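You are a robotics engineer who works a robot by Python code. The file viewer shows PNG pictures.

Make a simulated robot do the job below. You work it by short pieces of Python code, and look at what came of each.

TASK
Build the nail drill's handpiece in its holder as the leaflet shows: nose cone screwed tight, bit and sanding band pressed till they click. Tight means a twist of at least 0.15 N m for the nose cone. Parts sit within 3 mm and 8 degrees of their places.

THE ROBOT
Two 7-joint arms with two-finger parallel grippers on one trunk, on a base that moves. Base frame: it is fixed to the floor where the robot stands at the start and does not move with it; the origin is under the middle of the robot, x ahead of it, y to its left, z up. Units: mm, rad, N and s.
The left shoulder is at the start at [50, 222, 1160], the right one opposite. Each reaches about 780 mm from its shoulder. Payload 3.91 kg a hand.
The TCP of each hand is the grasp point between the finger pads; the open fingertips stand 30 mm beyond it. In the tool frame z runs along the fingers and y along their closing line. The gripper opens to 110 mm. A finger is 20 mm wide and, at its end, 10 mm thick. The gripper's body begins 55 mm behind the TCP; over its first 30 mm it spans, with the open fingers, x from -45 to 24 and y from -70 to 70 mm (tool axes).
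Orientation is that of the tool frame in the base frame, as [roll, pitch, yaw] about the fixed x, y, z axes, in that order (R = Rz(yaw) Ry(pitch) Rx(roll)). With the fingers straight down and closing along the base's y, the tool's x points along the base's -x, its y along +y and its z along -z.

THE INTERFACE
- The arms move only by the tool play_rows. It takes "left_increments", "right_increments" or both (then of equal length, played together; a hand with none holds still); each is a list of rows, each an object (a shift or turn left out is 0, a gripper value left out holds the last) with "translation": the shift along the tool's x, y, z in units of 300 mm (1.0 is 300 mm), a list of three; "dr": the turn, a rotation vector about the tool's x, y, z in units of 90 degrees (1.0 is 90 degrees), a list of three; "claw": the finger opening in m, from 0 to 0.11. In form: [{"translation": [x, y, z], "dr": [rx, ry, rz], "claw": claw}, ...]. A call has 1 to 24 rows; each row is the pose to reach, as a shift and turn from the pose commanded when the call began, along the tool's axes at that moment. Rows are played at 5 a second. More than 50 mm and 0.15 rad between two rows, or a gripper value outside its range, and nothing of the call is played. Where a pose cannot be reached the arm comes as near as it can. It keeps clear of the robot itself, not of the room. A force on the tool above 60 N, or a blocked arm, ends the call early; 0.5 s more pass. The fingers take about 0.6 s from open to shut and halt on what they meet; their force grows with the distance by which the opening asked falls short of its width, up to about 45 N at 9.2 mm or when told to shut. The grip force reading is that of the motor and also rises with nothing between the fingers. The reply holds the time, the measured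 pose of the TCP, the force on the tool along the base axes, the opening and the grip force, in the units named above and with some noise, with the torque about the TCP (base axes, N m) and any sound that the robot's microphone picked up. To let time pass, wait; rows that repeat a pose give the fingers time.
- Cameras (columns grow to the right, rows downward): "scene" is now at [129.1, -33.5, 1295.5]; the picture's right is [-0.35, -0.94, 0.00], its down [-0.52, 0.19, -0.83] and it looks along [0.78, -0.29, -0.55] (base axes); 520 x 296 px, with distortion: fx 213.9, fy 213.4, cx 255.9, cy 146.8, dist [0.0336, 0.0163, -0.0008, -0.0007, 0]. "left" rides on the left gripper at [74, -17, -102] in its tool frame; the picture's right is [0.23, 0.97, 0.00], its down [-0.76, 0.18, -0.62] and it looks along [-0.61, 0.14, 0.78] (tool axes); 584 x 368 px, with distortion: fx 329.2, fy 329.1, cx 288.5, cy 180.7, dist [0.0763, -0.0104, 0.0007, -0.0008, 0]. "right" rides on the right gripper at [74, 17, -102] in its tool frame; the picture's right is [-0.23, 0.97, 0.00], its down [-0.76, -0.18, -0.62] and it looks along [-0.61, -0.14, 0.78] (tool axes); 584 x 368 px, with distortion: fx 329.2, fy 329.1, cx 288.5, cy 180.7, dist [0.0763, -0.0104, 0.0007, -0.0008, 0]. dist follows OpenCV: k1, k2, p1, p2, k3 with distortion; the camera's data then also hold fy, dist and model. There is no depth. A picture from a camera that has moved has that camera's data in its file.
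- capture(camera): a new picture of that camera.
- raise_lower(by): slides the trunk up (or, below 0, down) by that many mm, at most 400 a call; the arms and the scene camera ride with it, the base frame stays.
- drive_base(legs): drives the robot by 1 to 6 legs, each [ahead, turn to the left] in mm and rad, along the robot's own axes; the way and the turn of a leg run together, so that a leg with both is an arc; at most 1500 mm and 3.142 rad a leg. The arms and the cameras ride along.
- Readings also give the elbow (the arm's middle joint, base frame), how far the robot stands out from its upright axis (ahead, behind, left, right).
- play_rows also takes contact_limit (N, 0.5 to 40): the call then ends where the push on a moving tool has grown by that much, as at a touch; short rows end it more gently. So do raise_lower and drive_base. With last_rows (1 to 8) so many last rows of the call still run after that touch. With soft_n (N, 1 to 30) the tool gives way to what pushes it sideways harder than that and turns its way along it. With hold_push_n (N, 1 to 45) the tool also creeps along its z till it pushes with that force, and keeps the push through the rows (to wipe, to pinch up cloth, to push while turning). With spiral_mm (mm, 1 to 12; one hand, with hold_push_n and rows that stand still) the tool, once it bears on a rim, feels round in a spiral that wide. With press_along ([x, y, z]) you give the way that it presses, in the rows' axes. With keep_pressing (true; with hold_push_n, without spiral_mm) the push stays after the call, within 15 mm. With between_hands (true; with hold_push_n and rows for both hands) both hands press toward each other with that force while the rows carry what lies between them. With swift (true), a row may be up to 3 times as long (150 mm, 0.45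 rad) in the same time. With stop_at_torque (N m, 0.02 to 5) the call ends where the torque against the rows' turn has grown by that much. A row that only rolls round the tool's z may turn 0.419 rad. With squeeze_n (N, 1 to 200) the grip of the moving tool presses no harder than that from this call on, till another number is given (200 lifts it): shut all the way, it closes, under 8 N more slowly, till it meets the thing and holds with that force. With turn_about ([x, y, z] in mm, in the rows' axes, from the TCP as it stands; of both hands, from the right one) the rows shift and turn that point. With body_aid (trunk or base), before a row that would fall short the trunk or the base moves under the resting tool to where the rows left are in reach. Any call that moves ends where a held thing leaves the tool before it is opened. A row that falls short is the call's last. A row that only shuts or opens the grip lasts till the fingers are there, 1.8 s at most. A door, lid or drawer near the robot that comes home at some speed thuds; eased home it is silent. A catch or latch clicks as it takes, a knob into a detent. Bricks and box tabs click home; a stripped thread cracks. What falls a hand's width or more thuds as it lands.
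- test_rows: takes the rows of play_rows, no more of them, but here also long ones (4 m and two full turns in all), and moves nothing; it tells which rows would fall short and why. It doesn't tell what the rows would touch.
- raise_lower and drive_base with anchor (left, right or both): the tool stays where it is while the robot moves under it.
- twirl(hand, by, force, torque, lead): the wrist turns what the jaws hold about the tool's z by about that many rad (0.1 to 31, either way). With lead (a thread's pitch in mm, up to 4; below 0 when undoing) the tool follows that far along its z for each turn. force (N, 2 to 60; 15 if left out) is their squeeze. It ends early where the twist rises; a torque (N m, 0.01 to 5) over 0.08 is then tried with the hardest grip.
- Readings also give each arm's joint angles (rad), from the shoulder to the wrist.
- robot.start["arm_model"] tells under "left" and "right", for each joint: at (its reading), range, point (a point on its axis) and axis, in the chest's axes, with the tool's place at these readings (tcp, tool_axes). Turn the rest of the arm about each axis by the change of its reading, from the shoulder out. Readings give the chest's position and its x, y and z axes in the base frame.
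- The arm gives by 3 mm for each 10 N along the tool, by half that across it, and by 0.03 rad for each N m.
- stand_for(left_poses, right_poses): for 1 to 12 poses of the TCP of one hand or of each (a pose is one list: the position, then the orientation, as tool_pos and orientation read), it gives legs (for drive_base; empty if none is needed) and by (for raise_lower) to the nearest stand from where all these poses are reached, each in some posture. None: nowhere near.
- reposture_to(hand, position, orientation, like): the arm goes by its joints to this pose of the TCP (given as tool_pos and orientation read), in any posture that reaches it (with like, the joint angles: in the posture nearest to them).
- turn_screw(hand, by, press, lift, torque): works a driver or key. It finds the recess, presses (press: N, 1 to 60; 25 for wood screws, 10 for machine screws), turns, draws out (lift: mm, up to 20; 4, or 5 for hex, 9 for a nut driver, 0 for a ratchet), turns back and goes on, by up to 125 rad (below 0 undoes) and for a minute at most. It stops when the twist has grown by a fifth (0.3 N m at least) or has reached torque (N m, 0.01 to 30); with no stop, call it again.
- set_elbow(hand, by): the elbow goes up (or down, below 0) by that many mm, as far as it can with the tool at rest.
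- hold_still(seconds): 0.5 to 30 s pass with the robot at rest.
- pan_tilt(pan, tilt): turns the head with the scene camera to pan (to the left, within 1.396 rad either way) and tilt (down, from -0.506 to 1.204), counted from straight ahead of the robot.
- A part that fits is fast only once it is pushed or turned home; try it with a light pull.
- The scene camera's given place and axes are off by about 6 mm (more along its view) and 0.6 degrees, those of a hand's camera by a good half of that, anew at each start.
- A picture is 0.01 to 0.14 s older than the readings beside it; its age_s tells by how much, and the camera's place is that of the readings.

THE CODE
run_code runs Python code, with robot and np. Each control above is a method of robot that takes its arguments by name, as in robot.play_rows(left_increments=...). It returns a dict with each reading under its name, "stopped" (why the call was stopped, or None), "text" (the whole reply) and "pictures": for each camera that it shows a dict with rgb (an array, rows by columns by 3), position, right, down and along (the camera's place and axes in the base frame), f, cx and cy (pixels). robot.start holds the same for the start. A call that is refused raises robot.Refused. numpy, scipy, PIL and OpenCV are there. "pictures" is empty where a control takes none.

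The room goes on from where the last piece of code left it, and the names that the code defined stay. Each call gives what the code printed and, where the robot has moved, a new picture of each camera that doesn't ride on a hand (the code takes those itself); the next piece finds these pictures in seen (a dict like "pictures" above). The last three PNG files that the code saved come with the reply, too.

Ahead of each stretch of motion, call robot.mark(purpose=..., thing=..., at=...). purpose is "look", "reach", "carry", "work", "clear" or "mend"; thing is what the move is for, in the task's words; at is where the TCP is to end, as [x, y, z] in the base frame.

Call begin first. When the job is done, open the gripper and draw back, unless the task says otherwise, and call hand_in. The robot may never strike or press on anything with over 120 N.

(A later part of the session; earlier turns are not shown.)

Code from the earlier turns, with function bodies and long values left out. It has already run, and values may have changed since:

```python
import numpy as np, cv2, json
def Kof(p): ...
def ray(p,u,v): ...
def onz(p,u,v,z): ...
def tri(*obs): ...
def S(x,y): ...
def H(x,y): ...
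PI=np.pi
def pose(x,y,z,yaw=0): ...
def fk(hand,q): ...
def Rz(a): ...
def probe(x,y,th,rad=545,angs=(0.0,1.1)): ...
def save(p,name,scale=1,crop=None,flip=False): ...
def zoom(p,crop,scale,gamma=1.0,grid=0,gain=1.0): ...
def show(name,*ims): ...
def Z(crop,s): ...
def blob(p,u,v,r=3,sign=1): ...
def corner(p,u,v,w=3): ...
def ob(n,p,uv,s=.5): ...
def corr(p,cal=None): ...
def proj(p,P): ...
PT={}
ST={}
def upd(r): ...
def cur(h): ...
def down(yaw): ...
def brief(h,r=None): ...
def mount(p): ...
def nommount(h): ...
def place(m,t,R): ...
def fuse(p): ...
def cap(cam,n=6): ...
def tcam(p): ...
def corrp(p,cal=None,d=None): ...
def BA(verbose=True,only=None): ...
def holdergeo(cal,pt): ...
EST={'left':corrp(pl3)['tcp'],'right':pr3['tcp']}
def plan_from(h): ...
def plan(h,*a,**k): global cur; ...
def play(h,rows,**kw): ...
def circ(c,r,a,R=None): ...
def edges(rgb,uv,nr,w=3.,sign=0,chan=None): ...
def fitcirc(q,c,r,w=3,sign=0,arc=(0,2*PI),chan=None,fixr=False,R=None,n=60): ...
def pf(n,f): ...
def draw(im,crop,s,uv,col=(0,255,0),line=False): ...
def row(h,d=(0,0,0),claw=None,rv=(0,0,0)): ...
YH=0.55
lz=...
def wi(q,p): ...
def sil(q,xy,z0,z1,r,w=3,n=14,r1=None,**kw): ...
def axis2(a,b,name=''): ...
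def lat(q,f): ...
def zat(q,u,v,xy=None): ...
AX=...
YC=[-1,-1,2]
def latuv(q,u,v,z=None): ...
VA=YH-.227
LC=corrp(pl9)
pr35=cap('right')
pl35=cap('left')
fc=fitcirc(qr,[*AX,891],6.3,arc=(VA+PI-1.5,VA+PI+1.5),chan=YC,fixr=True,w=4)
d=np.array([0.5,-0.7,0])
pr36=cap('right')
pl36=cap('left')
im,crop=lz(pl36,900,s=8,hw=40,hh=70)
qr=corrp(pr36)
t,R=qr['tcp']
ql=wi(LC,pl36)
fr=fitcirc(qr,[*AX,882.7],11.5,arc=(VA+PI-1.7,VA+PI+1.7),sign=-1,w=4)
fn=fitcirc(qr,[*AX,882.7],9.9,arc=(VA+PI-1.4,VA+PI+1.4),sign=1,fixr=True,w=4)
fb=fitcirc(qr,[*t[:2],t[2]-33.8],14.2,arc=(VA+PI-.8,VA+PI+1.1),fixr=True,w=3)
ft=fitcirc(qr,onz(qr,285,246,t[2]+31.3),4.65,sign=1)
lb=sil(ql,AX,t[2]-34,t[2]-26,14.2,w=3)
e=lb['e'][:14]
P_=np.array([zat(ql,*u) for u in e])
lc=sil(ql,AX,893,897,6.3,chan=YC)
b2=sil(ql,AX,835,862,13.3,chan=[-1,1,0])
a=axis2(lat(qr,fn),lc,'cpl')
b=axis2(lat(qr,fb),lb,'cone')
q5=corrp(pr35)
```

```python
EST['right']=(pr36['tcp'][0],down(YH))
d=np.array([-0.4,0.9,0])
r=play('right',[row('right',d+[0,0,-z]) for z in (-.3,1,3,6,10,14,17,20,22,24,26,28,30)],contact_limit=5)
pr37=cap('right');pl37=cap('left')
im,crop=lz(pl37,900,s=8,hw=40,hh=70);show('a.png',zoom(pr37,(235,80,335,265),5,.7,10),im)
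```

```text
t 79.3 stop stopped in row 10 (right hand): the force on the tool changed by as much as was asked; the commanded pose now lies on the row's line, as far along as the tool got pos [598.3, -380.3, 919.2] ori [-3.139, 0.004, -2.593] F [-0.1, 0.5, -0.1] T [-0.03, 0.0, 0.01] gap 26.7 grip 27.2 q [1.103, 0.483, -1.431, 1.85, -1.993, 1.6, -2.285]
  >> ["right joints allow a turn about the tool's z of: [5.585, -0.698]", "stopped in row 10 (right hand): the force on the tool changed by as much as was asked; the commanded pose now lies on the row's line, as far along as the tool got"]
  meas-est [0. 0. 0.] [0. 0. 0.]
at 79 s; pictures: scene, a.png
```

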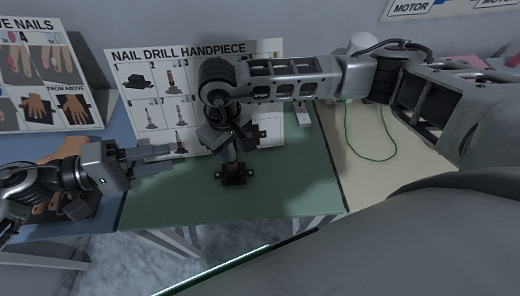

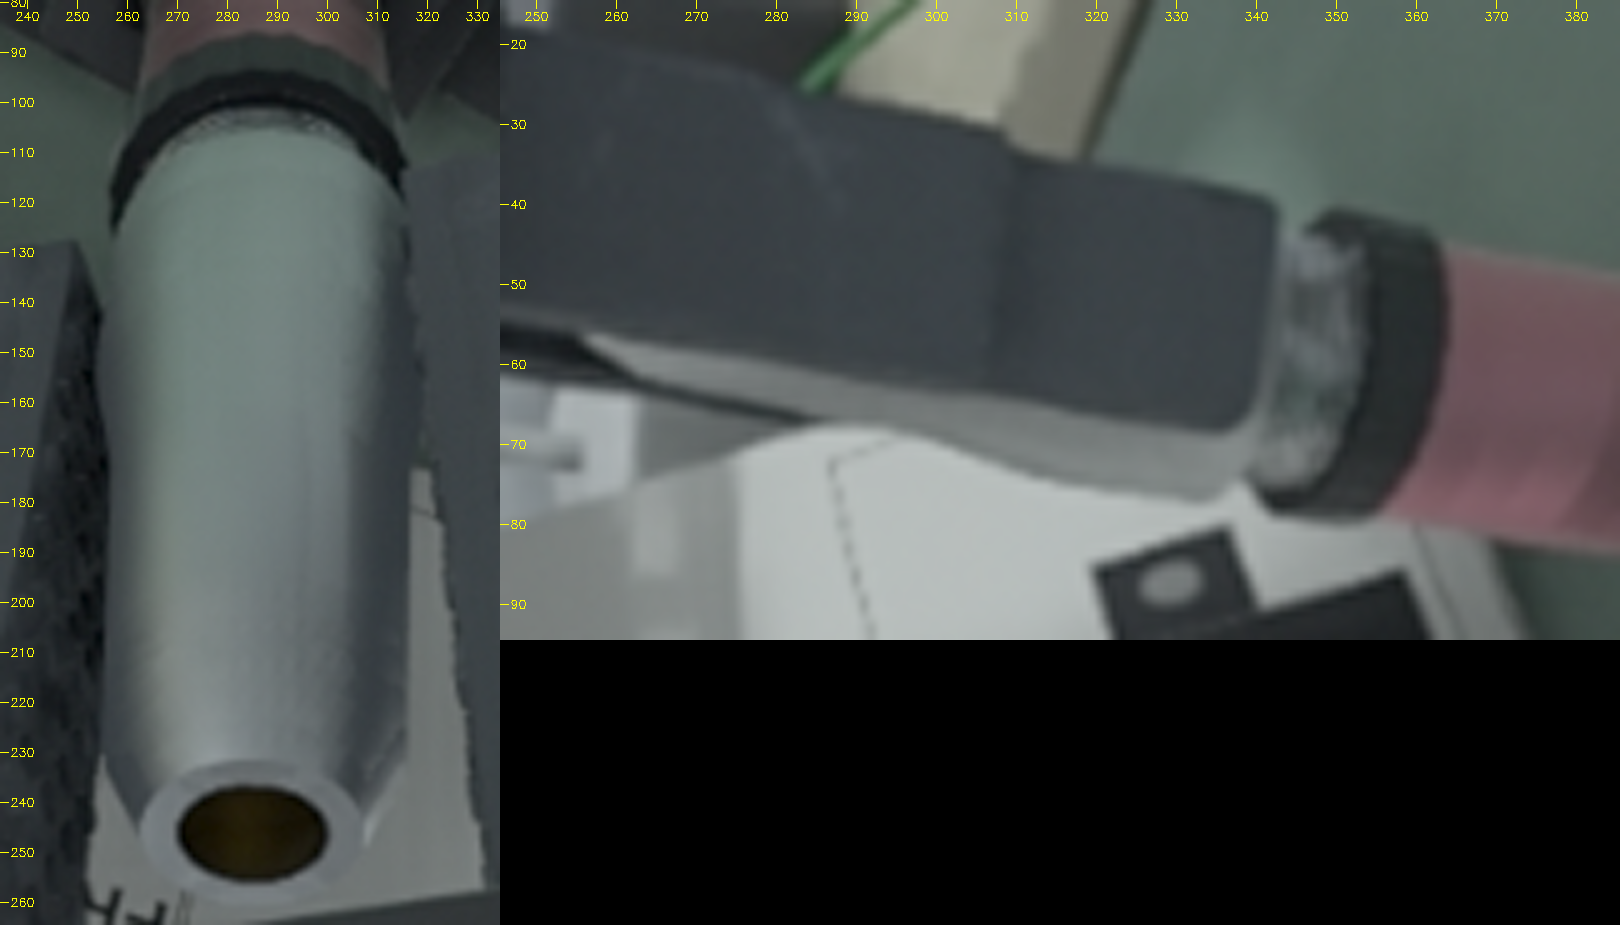

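```python
qr=corrp(pr37);t,R=qr['tcp'];ql=wi(LC,pl37);print(t)
fr=fitcirc(qr,[*AX,875.3],14.7,arc=(VA+PI-1.2,VA+PI+1.2),sign=1,w=3,fixr=True);pf('ring top',fr)
fr2=fitcirc(qr,[*AX,867.3],14.7,arc=(VA+PI-.9,VA+PI+.9),chan=[1,-1,0],w=4,fixr=True);pf('ring bot',fr2)
b1=sil(qr,AX,830,850,13.3,chan=[-1,1,0])
fb=fitcirc(qr,[*t[:2],t[2]-33.8],14.2,arc=(VA+PI-.8,VA+PI+1.1),fixr=True,w=2,sign=-1);pf('cone bottom',fb)
lb=sil(ql,AX,t[2]-34,t[2]-22,14.2,w=3);e=lb['e'][:14];P_=np.array([zat(ql,*u) for u in e]);lb['c']=(P_[:,:2]@lb['n']).mean()-14.15
b2=sil(ql,AX,835,862,13.3,chan=[-1,1,0])
a=axis2(b1,b2,'barrel');axis2(lat(qr,fr),b2,'ring');b=axis2(lat(qr,fb),lb,'cone');print(a-b)
print('screw',onz(qr,*blob(pr37,*proj(qr,PT['sL'])[0],10),PT['sL'][2])-PT['sL'],onz(corrp(pr36),*blob(pr36,*proj(corrp(pr36),PT['sL'])[0],10),PT['sL'][2])-PT['sL'])
im,crop=lz(pl37,880,s=16,hw=28,hh=25);show('a.png',draw(zoom(pr37,(245,40,335,140),9,.7,10),(245,40),9,b1['e']),im)
```

```text
[ 598.37854211 -379.36120998  919.00397135]
ring top [ 597.66 -379.74  875.3 ] r 14.7 uv [287.1 122.7] rms 0.17
ring bot [ 597.74 -379.73  867.3 ] r 14.7 uv [287.2 114.9] rms 0.2
cone bottom [ 598.   -379.38  885.2 ] r 14.2 uv [287.5 134.1] rms 0.2
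barrel [ 598.7  -379.75] r 12.96 13.23 sd [0.6  0.28 0.08 0.15] slope -0.009 -0.003
ring [ 598.58 -379.45] r 14.7 13.23 sd [0.17 0.08 0.15] slope 0 -0.003
cone [ 598.94 -379.09] r 14.2 14.87 sd [0.2  0.08 0.  ] slope 0 0.01
[-0.24248181 -0.66448794]
screw [-0.29723657 -0.4006821   0.        ] [-0.302092   0.4500473  0.       ]
at 79 s; pictures: a.png
```

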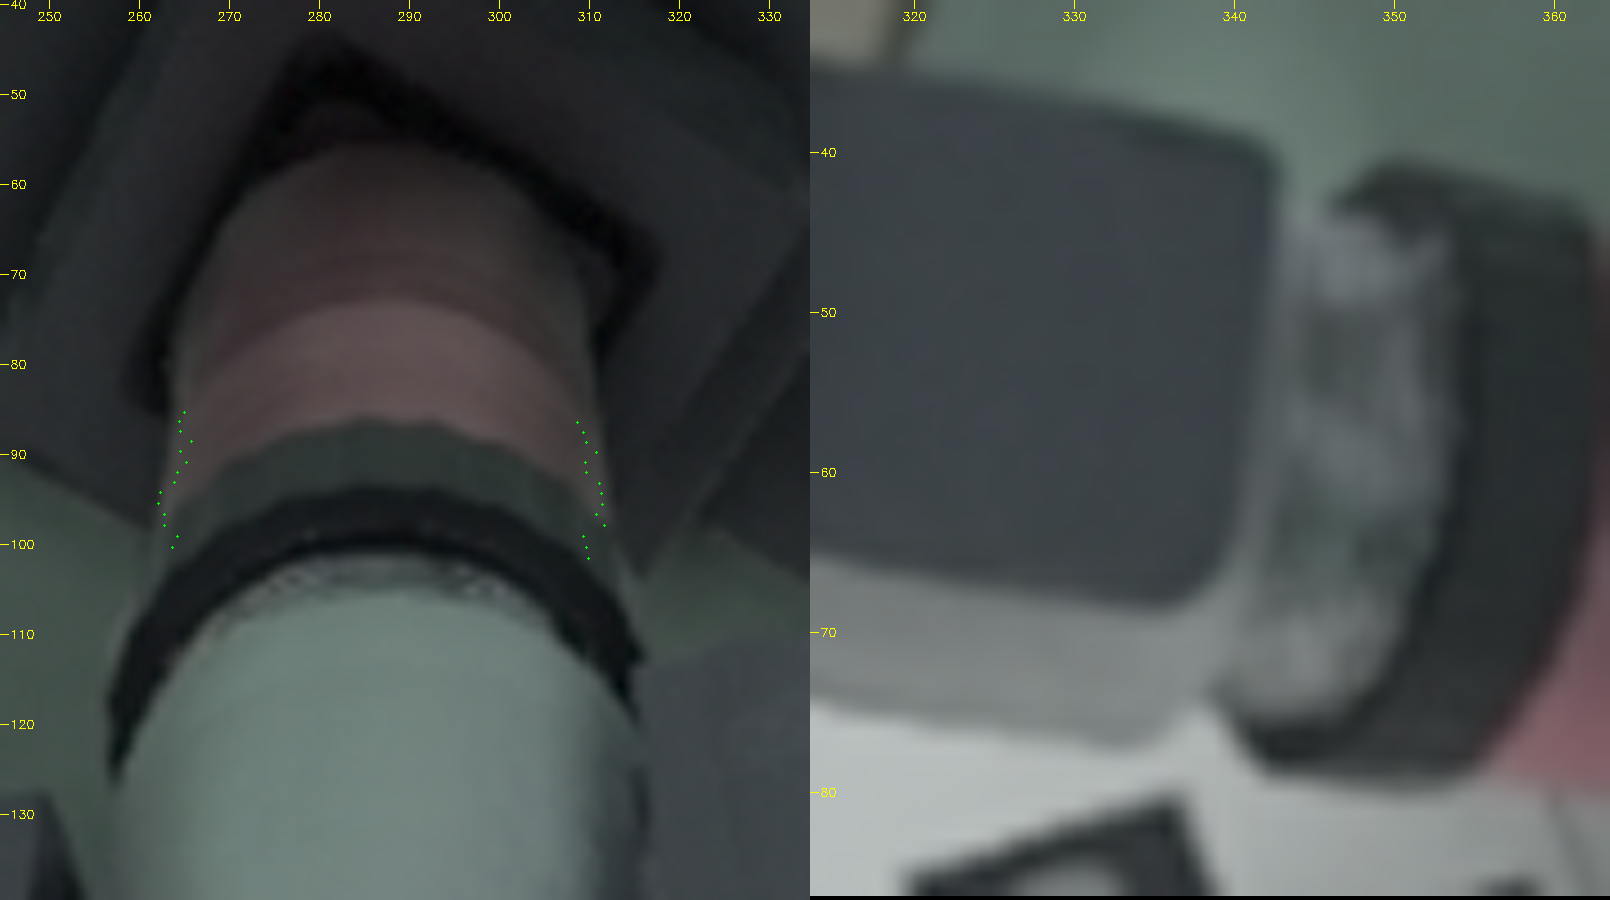

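```python
EST['right']=(pr37['tcp'][0],down(YH))
robot.mark(purpose='work',thing='nose cone, screwing it on',at=[*AX,909])
rows=[{'dr':[0,0,a/(PI/2)]} for a in (0,0,.1,.25,.45,.7,.95,1.2)]
r=play('right',rows,hold_push_n=5,stop_at_torque=0.15)
pr38=cap('right');pl38=cap('left')
im,crop=lz(pl38,900,s=8,hw=40,hh=70);show('a.png',zoom(pr38,(235,80,335,265),5,.7,10),im)
```

```text
t 81.4 stop None pos [597.8, -378.9, 918.5] ori [-3.139, 0.002, 2.493] F [0.7, -2.2, 4.8] T [-0.1, 0.02, 0.04] gap 26.7 grip 27.3 q [0.988, 0.459, -1.293, 1.845, -2.072, 1.702, -1.141]
  >> ["right joints allow a turn about the tool's z of: [4.363, -1.92]"]
  meas-est [0. 0. 0.] [0. 0. 0.]
at 81 s; pictures: scene, a.png
```

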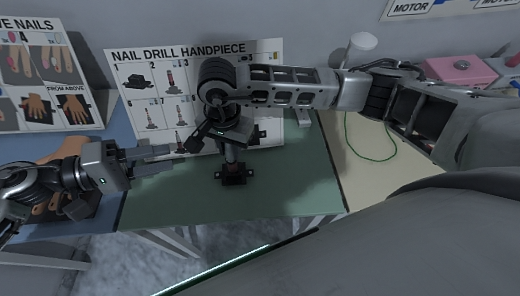

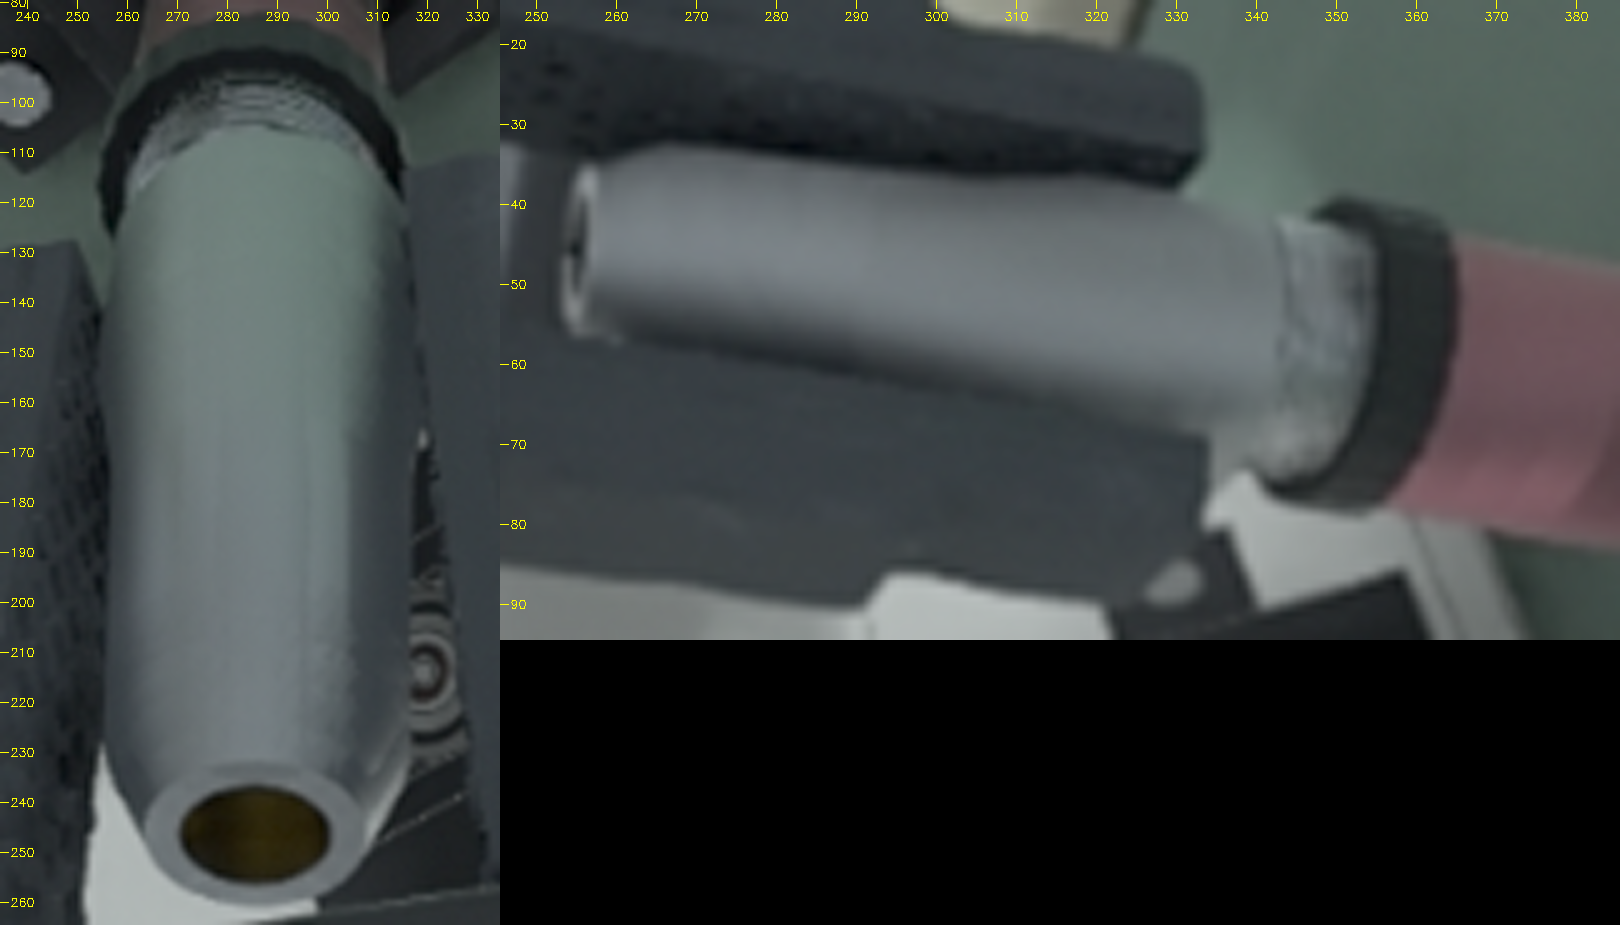

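```python
robot.mark(purpose='mend',thing='nose cone caught on the rim of the neck',at=[*AX,921])
EST['right']=(pr38['tcp'][0],down(YH-1.2))
rows=[row('right',(0,0,2)),row('right',(0,0,3.2),rv=(0,0,.1))]+[row('right',(-.4,-.25,3.2),rv=(0,0,a)) for a in (.4,.75,1.05,1.2)]
r=play('right',rows)
pr39=cap('right');pl39=cap('left')
def conemeas(pr,pl):
    qr=corrp(pr);t,R=qr['tcp'];ql=wi(LC,pl);print(t)
    fr=fitcirc(qr,[*AX,875.3],14.7,arc=(VA+PI-1.2,VA+PI+1.2),sign=1,w=3,fixr=True);pf('ring top',fr)
    fn=fitcirc(qr,[*fr['c'][:2],875.3],11.6,arc=(VA+PI-1.0,VA+PI+1.0),sign=-1,w=2.5,fixr=True);pf('neck base',fn)
    b1=sil(qr,AX,822,845,13.3,sign=-1)
    fb=fitcirc(qr,[*(t[:2]+[-.35,0]),t[2]-33.8],14.2,arc=(VA+PI-.8,VA+PI+1.1),fixr=True,w=2,sign=-1);pf('cone bottom',fb)
    def far(z0,z1,r):
        s=sil(ql,AX,z0,z1,r,w=3,sign=1);P_=np.array([zat(ql,*u) for u in s['e'][:14]]);s['c']=(P_[:,:2]@s['n']).mean()-r;return s
    lb=far(t[2]-33,t[2]-22,14.05);b2=sil(ql,AX,845,864,13.3,chan=[-1,1,0]);b3=far(850,864,13.35)
    a=axis2(b1,b2,'barrel');a=axis2(lat(qr,fn),b3,'neck');b=axis2(lat(qr,fb),lb,'cone');print(a-b)
    im,crop=lz(pl,880,s=16,hw=28,hh=25);show('a.png',draw(zoom(pr,(245,40,335,140),9,.7,10),(245,40),9,np.vstack([b1['e'],fn['e']])),im)
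conemeas(pr37,pl37)
conemeas(pr39,pl39)
```

```text
t 83.0 stop None pos [597.9, -380.5, 920.1] ori [-3.141, -0.002, -2.593] F [0.5, -0.6, -0.8] T [0.0, -0.01, 0.01] gap 26.7 grip 26.6 q [1.115, 0.482, -1.442, 1.848, -1.979, 1.595, -2.281]
  >> ["right joints allow a turn about the tool's z of: [5.585, -0.698]"]
  meas-est [-0.2 -1.8 -1.4] [-0.0015  0.0014 -0.0014]
[ 598.37854211 -379.36120998  919.00397135]
ring top [ 597.66 -379.74  875.3 ] r 14.7 uv [287.1 122.7] rms 0.17
neck base [ 598.14 -379.81  875.3 ] r 11.6 uv [286.7 123.5] rms 0.21
cone bottom [ 598.   -379.39  885.2 ] r 14.2 uv [287.4 134.1] rms 0.21
barrel [ 598.67 -379.58] r 13.81 13.27 sd [0.06 0.06 0.24 0.07] slope 0.011 -0.003
neck [ 598.77 -379.61] r 11.6 12.81 sd [0.21 0.24 0.15] slope 0 -0.031
cone [ 599.05 -379.06] r 14.2 14.86 sd [0.21 0.08 0.  ] slope 0 0.011
[-0.2778149  -0.55768135]
[ 597.93581927 -378.97008724  919.93170857]
ring top [ 597.52 -379.58  875.3 ] r 14.7 uv [286.4 122.6] rms 0.17
neck base [ 598.07 -379.65  875.3 ] r 11.6 uv [285.9 123.5] rms 0.2
cone bottom [ 597.37 -378.96  886.13] r 14.2 uv [287.6 134.2] rms 0.26
barrel [ 598.54 -379.55] r 13.87 13.3 sd [0.06 0.11 0.16 0.15] slope 0.016 -0.014
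neck [ 598.72 -379.45] r 11.6 12.77 sd [0.2  0.16 0.22] slope 0 -0.031
cone [ 598.42 -378.63] r 14.2 14.91 sd [0.26 0.   0.07] slope 0 0.01
[ 0.2974769 -0.8239366]
at 83 s; pictures: scene, a.png
```

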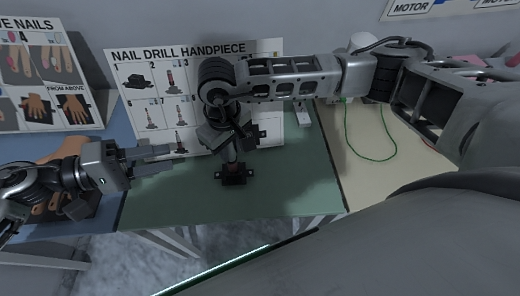

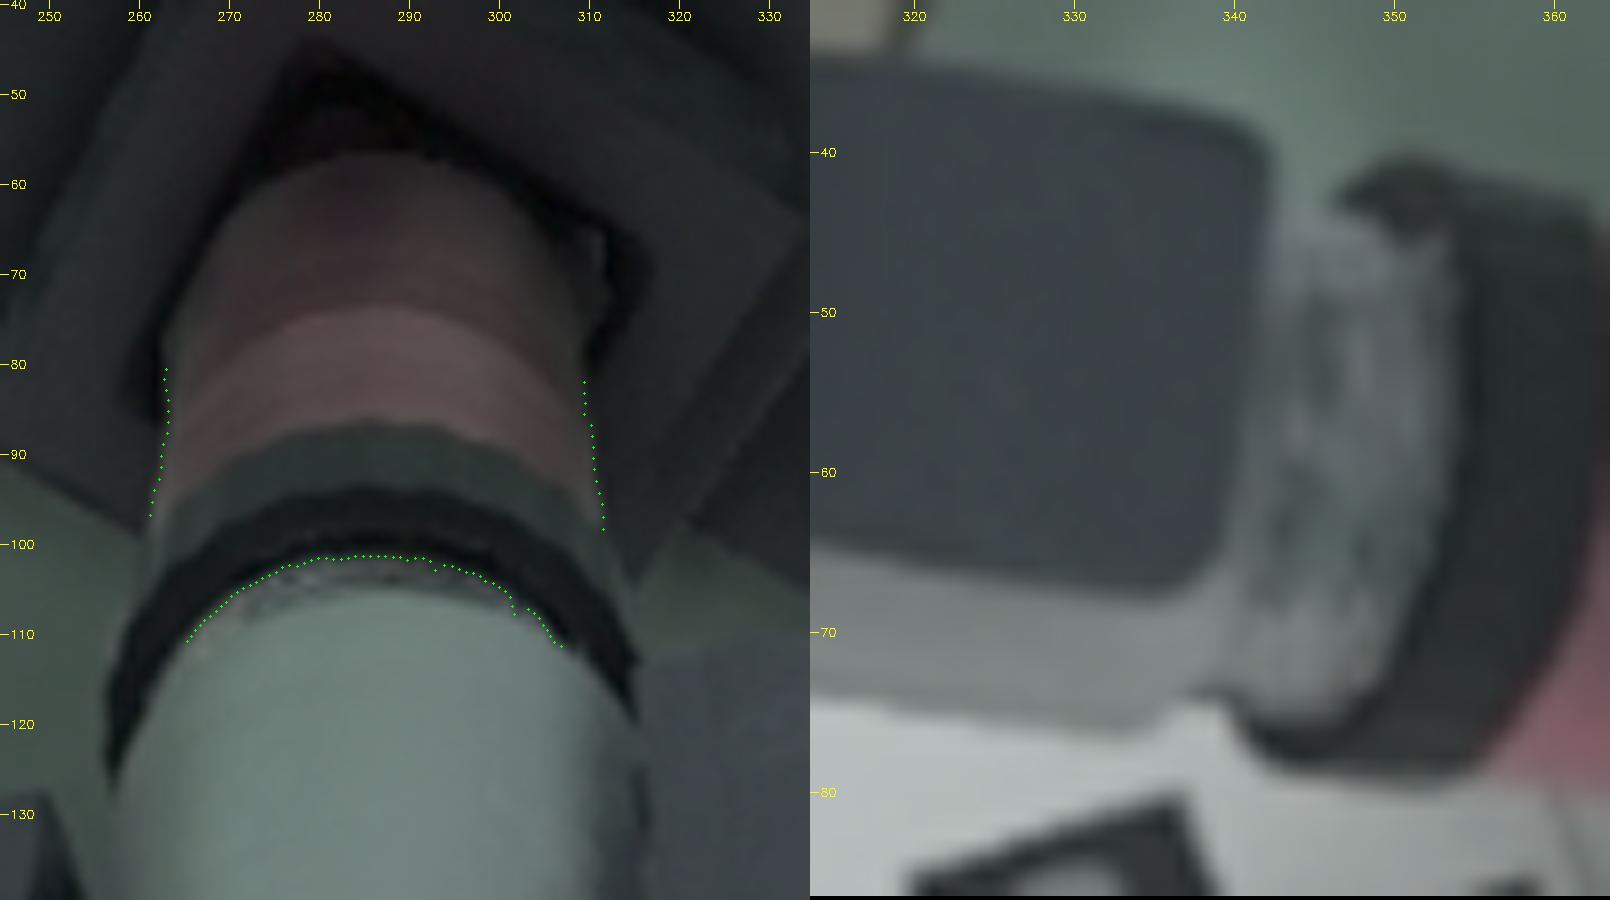

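```python
r=play('right',[row('right',(.3,-.75,0))])
pr40=cap('right');pl40=cap('left');conemeas(pr40,pl40)
```

```text
t 83.5 stop None pos [598.4, -378.5, 918.6] ori [3.14, -0.002, -2.593] F [0.2, 0.7, 0.1] T [-0.02, 0.01, 0.03] gap 26.7 grip 27.3 q [1.117, 0.482, -1.442, 1.847, -1.979, 1.595, -2.285]
  >> ["right joints allow a turn about the tool's z of: [5.585, -0.698]"]
  meas-est [ 0.   1.  -2.9] [ 0.0003  0.0025 -0.0014]
[ 598.65737661 -378.69279553  919.30611805]
ring top [ 597.35 -379.09  875.3 ] r 14.7 uv [287.2 121.8] rms 0.19
neck base [ 597.9  -379.19  875.3 ] r 11.6 uv [286.7 122.7] rms 0.19
cone bottom [ 598.07 -378.61  885.51] r 14.2 uv [287.6 134.2] rms 0.22
barrel [ 598.31 -378.99] r 13.86 13.3 sd [0.06 0.06 0.24 0.15] slope 0.004 -0.009
neck [ 598.41 -379.03] r 11.6 12.84 sd [0.19 0.16 0.15] slope 0 -0.031
cone [ 598.87 -378.35] r 14.2 14.86 sd [0.22 0.08 0.  ] slope 0 0.016
[-0.46196906 -0.68210324]
at 84 s; pictures: scene, a.png
```

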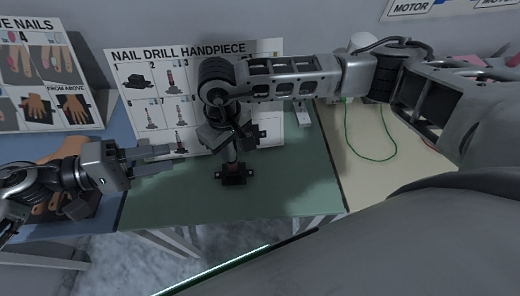

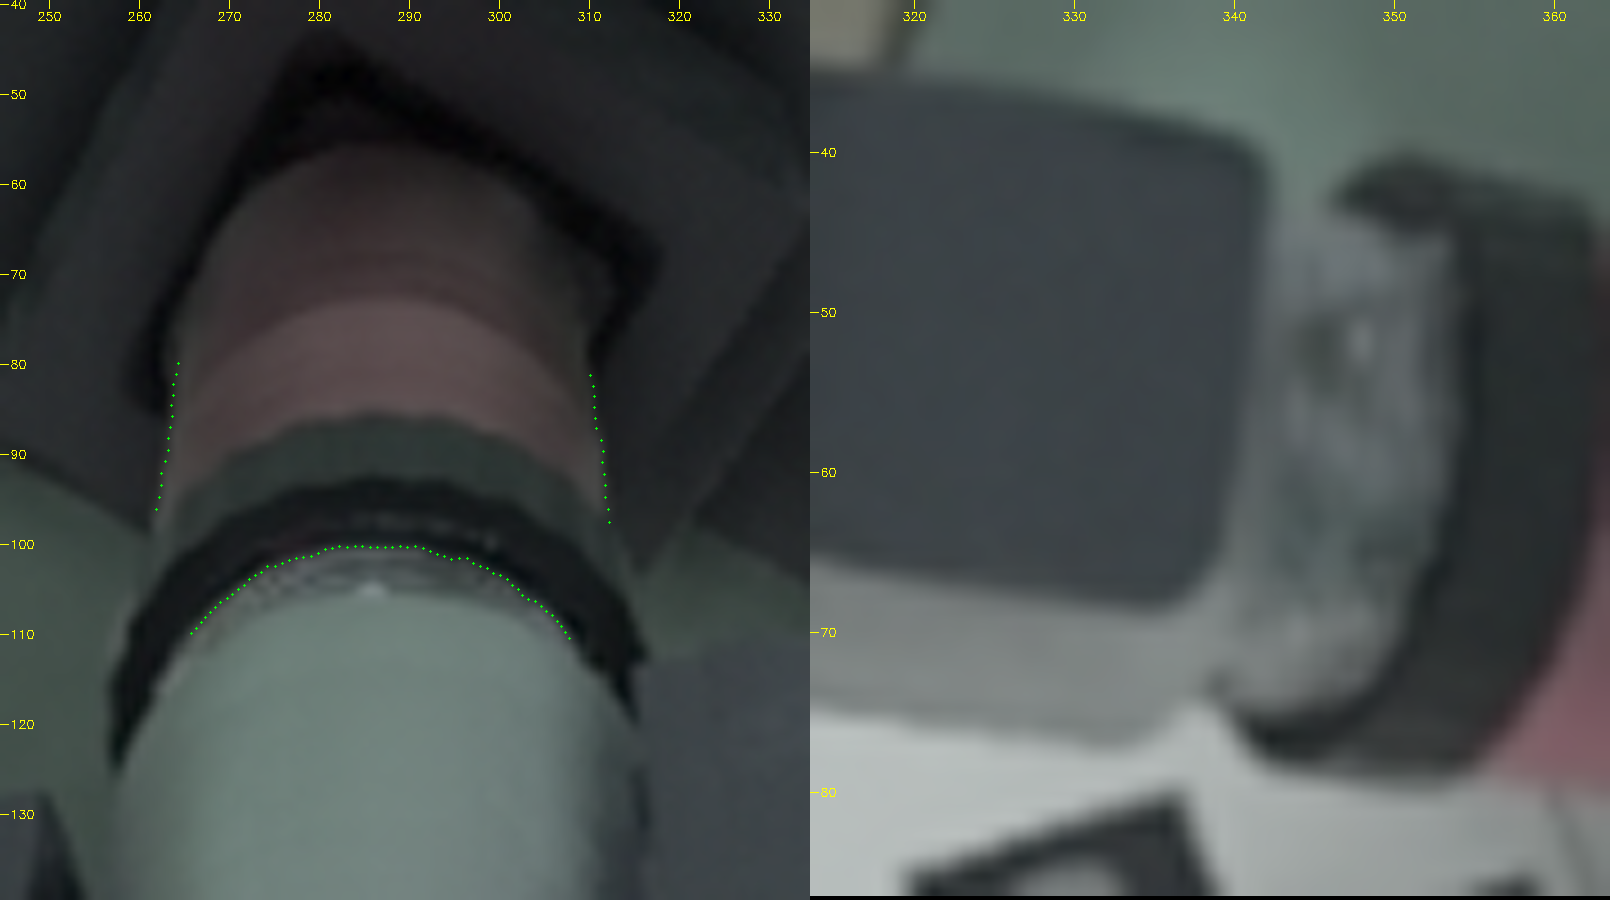

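```python
d=np.array([-.4,-.55,0])
r=play('right',[row('right',d+[0,0,-z]) for z in (-.3,.7,2,4,6,8,10,12)],contact_limit=4)
pr41=cap('right');pl41=cap('left');conemeas(pr41,pl41)
```

```text
t 85.0 stop stopped in row 5 (right hand): the force on the tool changed by as much as was asked; the commanded pose now lies on the row's line, as far along as the tool got pos [599.5, -379.7, 918.6] ori [3.14, -0.002, -2.593] F [-0.5, -0.3, -0.7] T [0.0, 0.01, -0.01] gap 26.7 grip 27.0 q [1.115, 0.485, -1.443, 1.847, -1.979, 1.593, -2.285]
  >> ["right joints allow a turn about the tool's z of: [5.585, -0.698]", "stopped in row 5 (right hand): the force on the tool changed by as much as was asked; the commanded pose now lies on the row's line, as far along as the tool got"]
  meas-est [0. 0. 0.] [0. 0. 0.]
[ 598.50095725 -379.66085252  918.90628488]
ring top [ 597.28 -379.15  875.3 ] r 14.7 uv [289.  122.8] rms 0.18
neck base [ 597.81 -379.2   875.3 ] r 11.6 uv [288.6 123.7] rms 0.2
cone bottom [ 597.88 -379.45  885.11] r 14.2 uv [288.  134.2] rms 0.24
barrel [ 598.49 -379.02] r 13.88 13.31 sd [0.   0.11 0.16 0.07] slope 0.006 0.002
neck [ 598.47 -378.99] r 11.6 12.78 sd [0.2  0.16 0.15] slope 0 -0.035
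cone [ 598.96 -379.11] r 14.2 14.86 sd [0.24 0.   0.  ] slope 0 0.012
[-0.49014215  0.11965357]
at 85 s; pictures: scene, a.png
```

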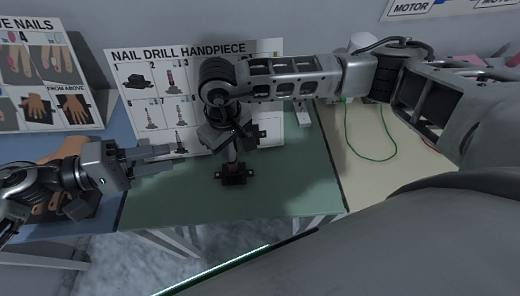

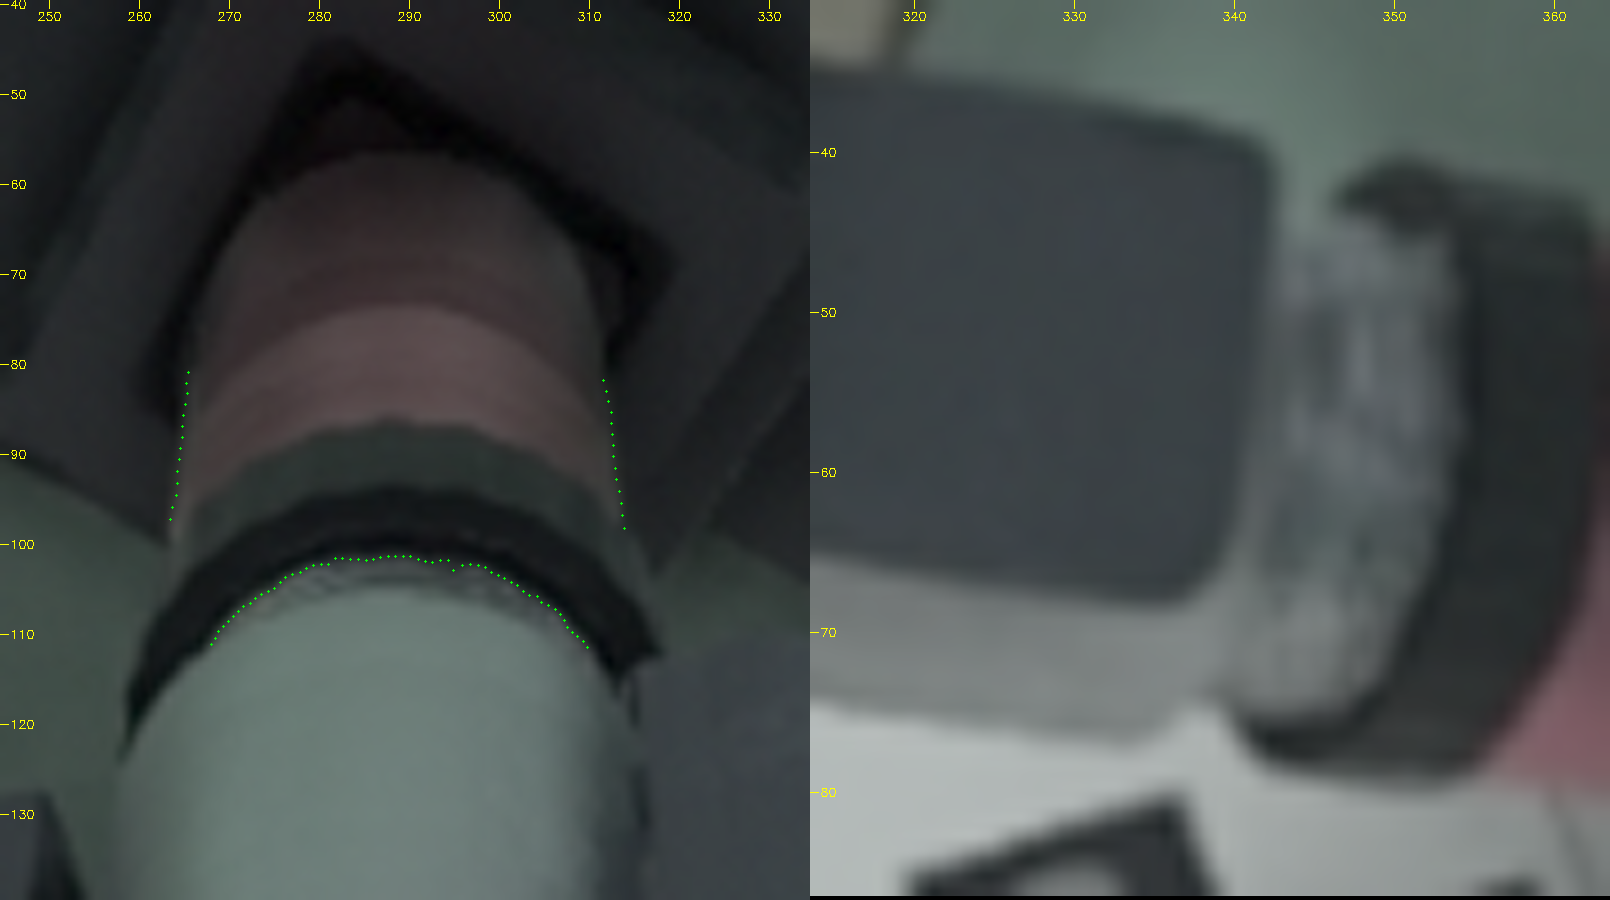

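```python
EST['right']=(pr41['tcp'][0],down(YH))
d=np.array([-1.05,-.1,0])
r=play('right',[row('right',d+[0,0,-z]) for z in (-.5,.5,2,4,6,8,10,12)],contact_limit=4)
pr42=cap('right');pl42=cap('left');conemeas(pr42,pl42)
```

```text
t 86.9 stop stopped in row 7 (right hand): the force on the tool changed by as much as was asked; the commanded pose now lies on the row's line, as far along as the tool got pos [597.7, -378.9, 914.6] ori [-3.141, -0.002, -2.593] F [0.0, 0.8, -0.1] T [-0.03, -0.01, 0.02] gap 26.7 grip 26.8 q [1.108, 0.485, -1.45, 1.845, -1.99, 1.585, -2.285]
  >> ["right joints allow a turn about the tool's z of: [5.585, -0.698]", "stopped in row 7 (right hand): the force on the tool changed by as much as was asked; the commanded pose now lies on the row's line, as far along as the tool got"]
  meas-est [0. 0. 0.] [0. 0. 0.]
[ 597.64435909 -378.7671285   914.93558395]
ring top [ 597.14 -378.52  875.3 ] r 14.7 uv [288.1 128. ] rms 0.19
neck base [ 597.37 -379.59  875.3 ] r 11.6 uv [285.8 127.8] rms 0.4
cone bottom [ 597.1  -378.52  881.14] r 14.2 uv [288.  134.3] rms 0.2
barrel [ 598.26 -379.95] r 12.06 13.4 sd [0.36 0.06 0.08 0.22] slope -0.022 -0.014
neck [ 598.3  -379.31] r 11.6 12.9 sd [0.4  0.16 0.15] slope 0 -0.014
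cone [ 597.66 -378.34] r 14.2 14.89 sd [0.2 0.  0. ] slope 0 -0.003
[ 0.6326335  -0.96685048]
at 87 s; pictures: scene, a.png
```

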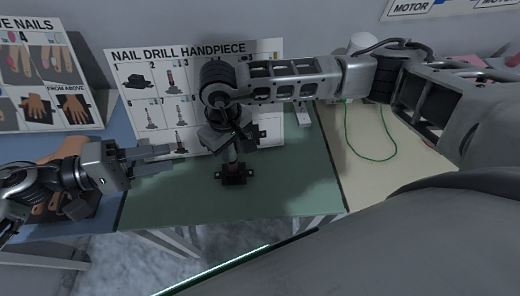

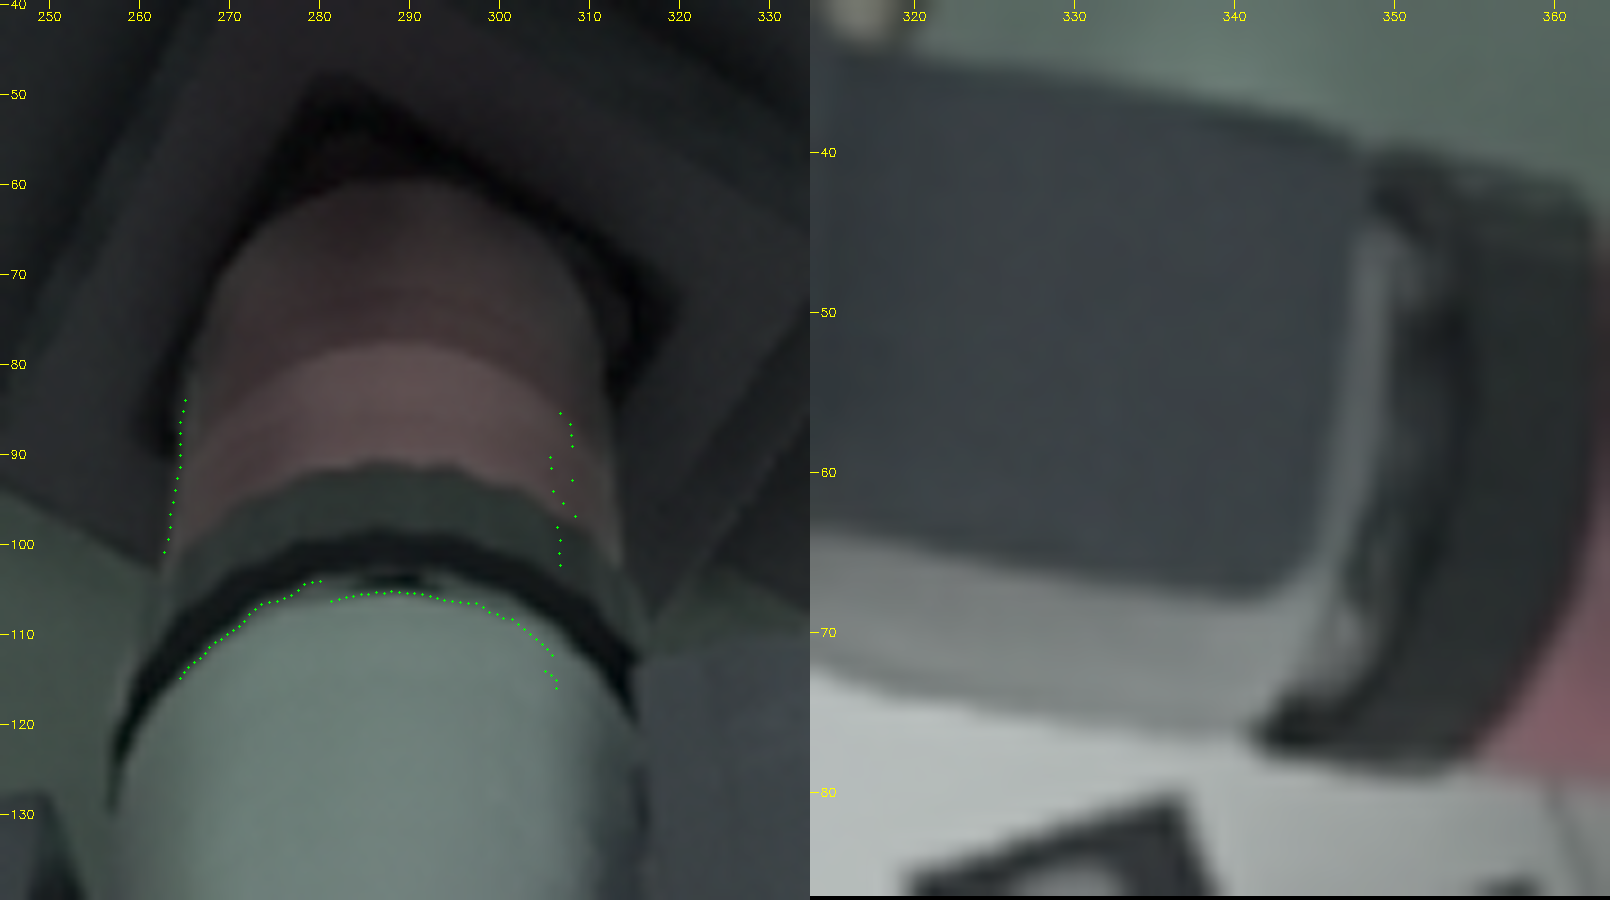

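```python
EST['right']=(pr42['tcp'][0],down(YH))
angs=[0,.12,.35]+list(np.arange(.7,4.91,.35))+[5.1,5.2]
rows=[{'translation':row('right',(.5,-.3,0))['translation'],'dr':[0,0,a/(PI/2)]} for a in angs]
tt=robot.test_rows(right_increments=rows)['text'];print(len(rows),tt)
if 'every row' in tt:
    robot.mark(purpose='work',thing='nose cone, screwing it on',at=[*AX,912])
    r=play('right',rows,hold_push_n=4,stop_at_torque=0.15)
pr43=cap('right');pl43=cap('left')
im,crop=lz(pl43,900,s=8,hw=40,hh=70);show('a.png',zoom(pr43,(235,60,335,265),5,.7,10),im)
show('b.png',lz(pl42,880,s=16,hw=28,hh=25)[0],lz(pl43,880,s=16,hw=28,hh=25)[0])
```

```text
18 every row is in reach
t 90.9 stop None pos [598.5, -380.9, 913.2] ori [-3.138, 0.001, -1.515] F [1.4, 1.8, 2.2] T [0.17, -0.08, 0.03] gap 26.7 grip 27.0 q [0.569, 0.243, -0.799, 1.847, -2.513, 2.028, 2.548]
  >> ["right joints allow a turn about the tool's z of: [0.349, -5.934]"]
  meas-est [0. 0. 0.] [0. 0. 0.]
at 91 s; pictures: scene, a.png, b.png
```

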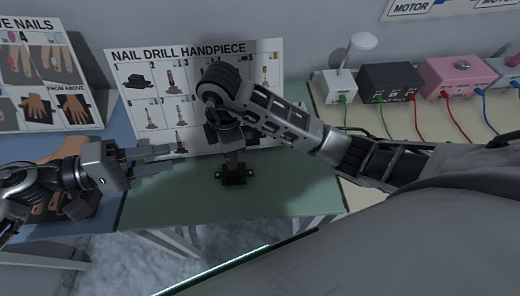

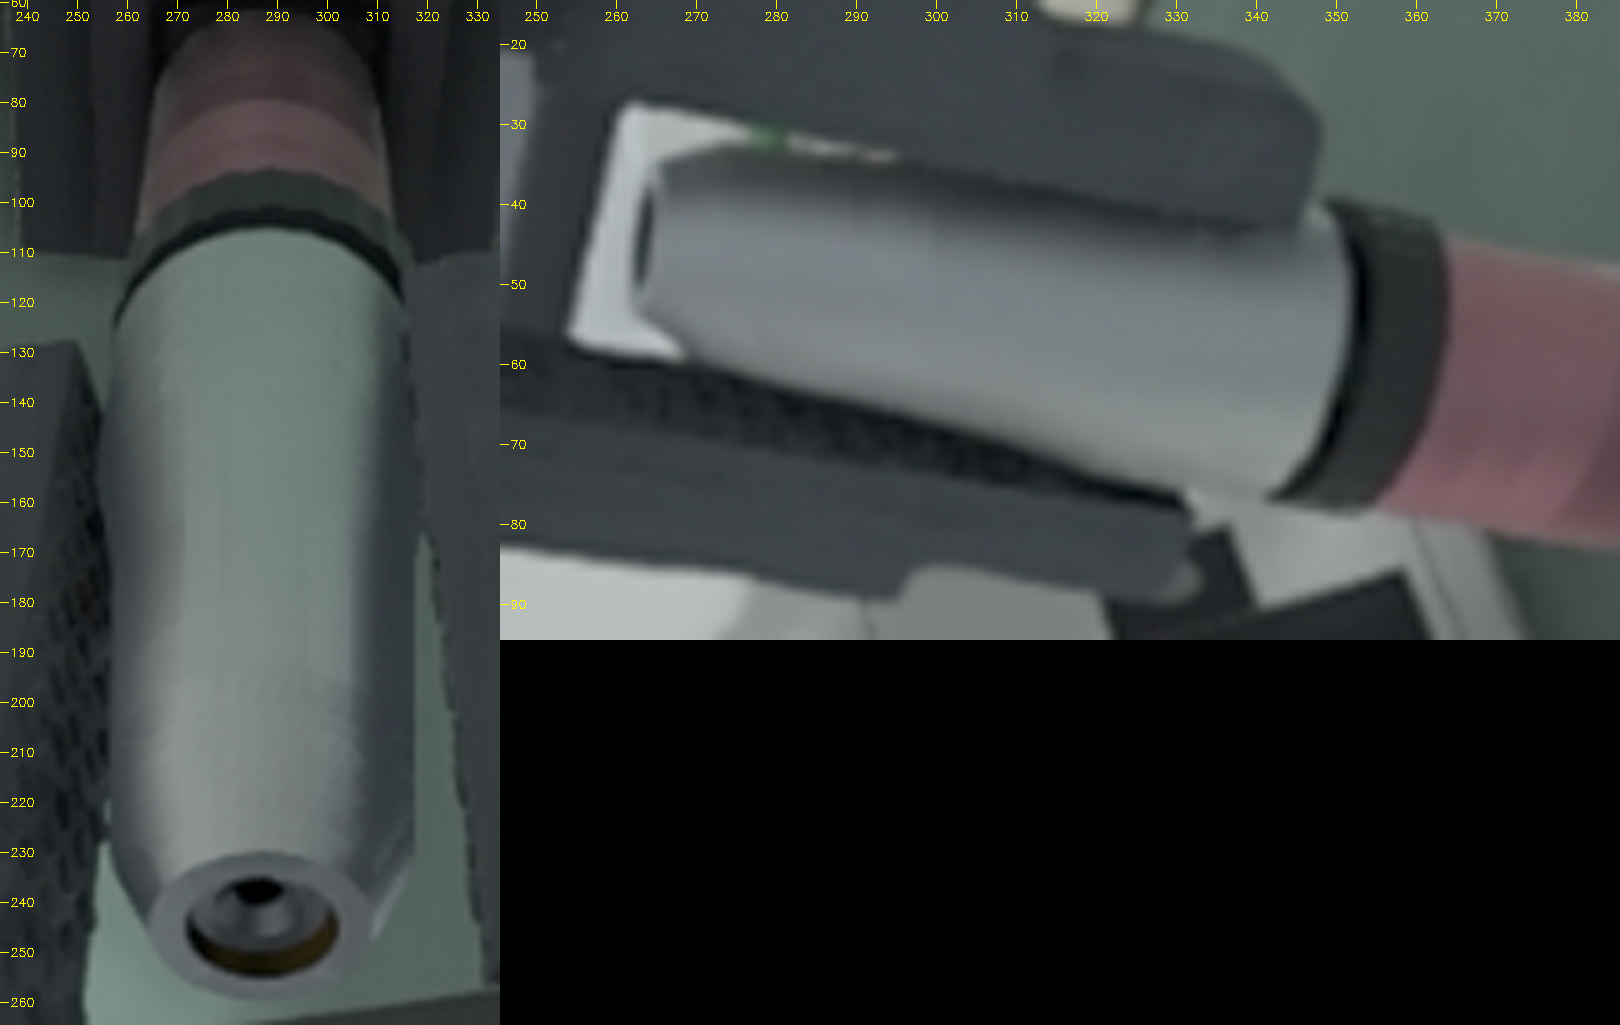

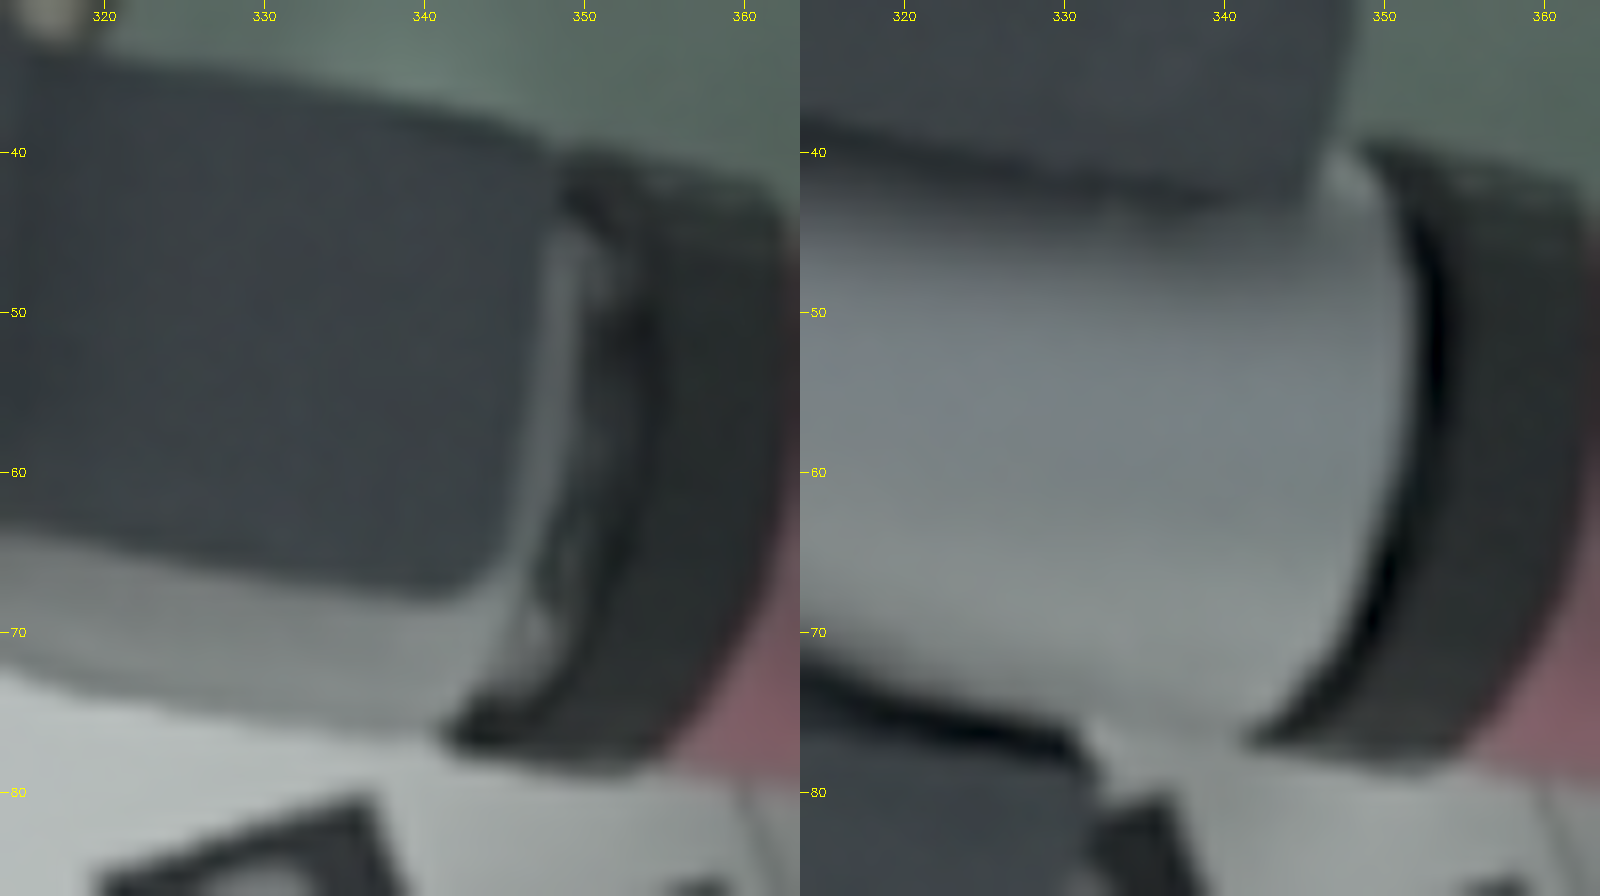

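```python
print(ST['right_elbow'])
r=upd(robot.twirl(hand='right',by=14,force=25,torque=0.26,lead=1.7));brief('right');print(r['right_elbow'])
pr44=cap('right');pl44=cap('left')
im,crop=lz(pl44,900,s=8,hw=40,hh=70);show('a.png',zoom(pr44,(235,60,335,265),5,.7,10),im)
show('b.png',lz(pl43,880,s=16,hw=28,hh=25)[0],lz(pl44,880,s=16,hw=28,hh=25)[0])
```

```text
[451.0, -602.4, 989.2]
t 130.6 stop the twist at the wrist rose to the torque asked for pos [598.5, -379.1, 909.3] ori [-3.135, 0.006, 1.082] F [-0.3, -0.5, 0.0] T [0.0, -0.02, 0.02] gap 41.9 grip 0.0 q [1.086, 0.478, -1.433, 1.827, -2.0, 1.59, 0.307]
  >> ['left_mean force: [0.01, -0.3, 0.47]', 'right_mean force: [-0.16, 0.08, 0.0]', 'fingers rolled: 13.666', 'strokes: 7']
[529.5, -660.1, 1104.3]
at 131 s; pictures: scene, a.png, b.png
```

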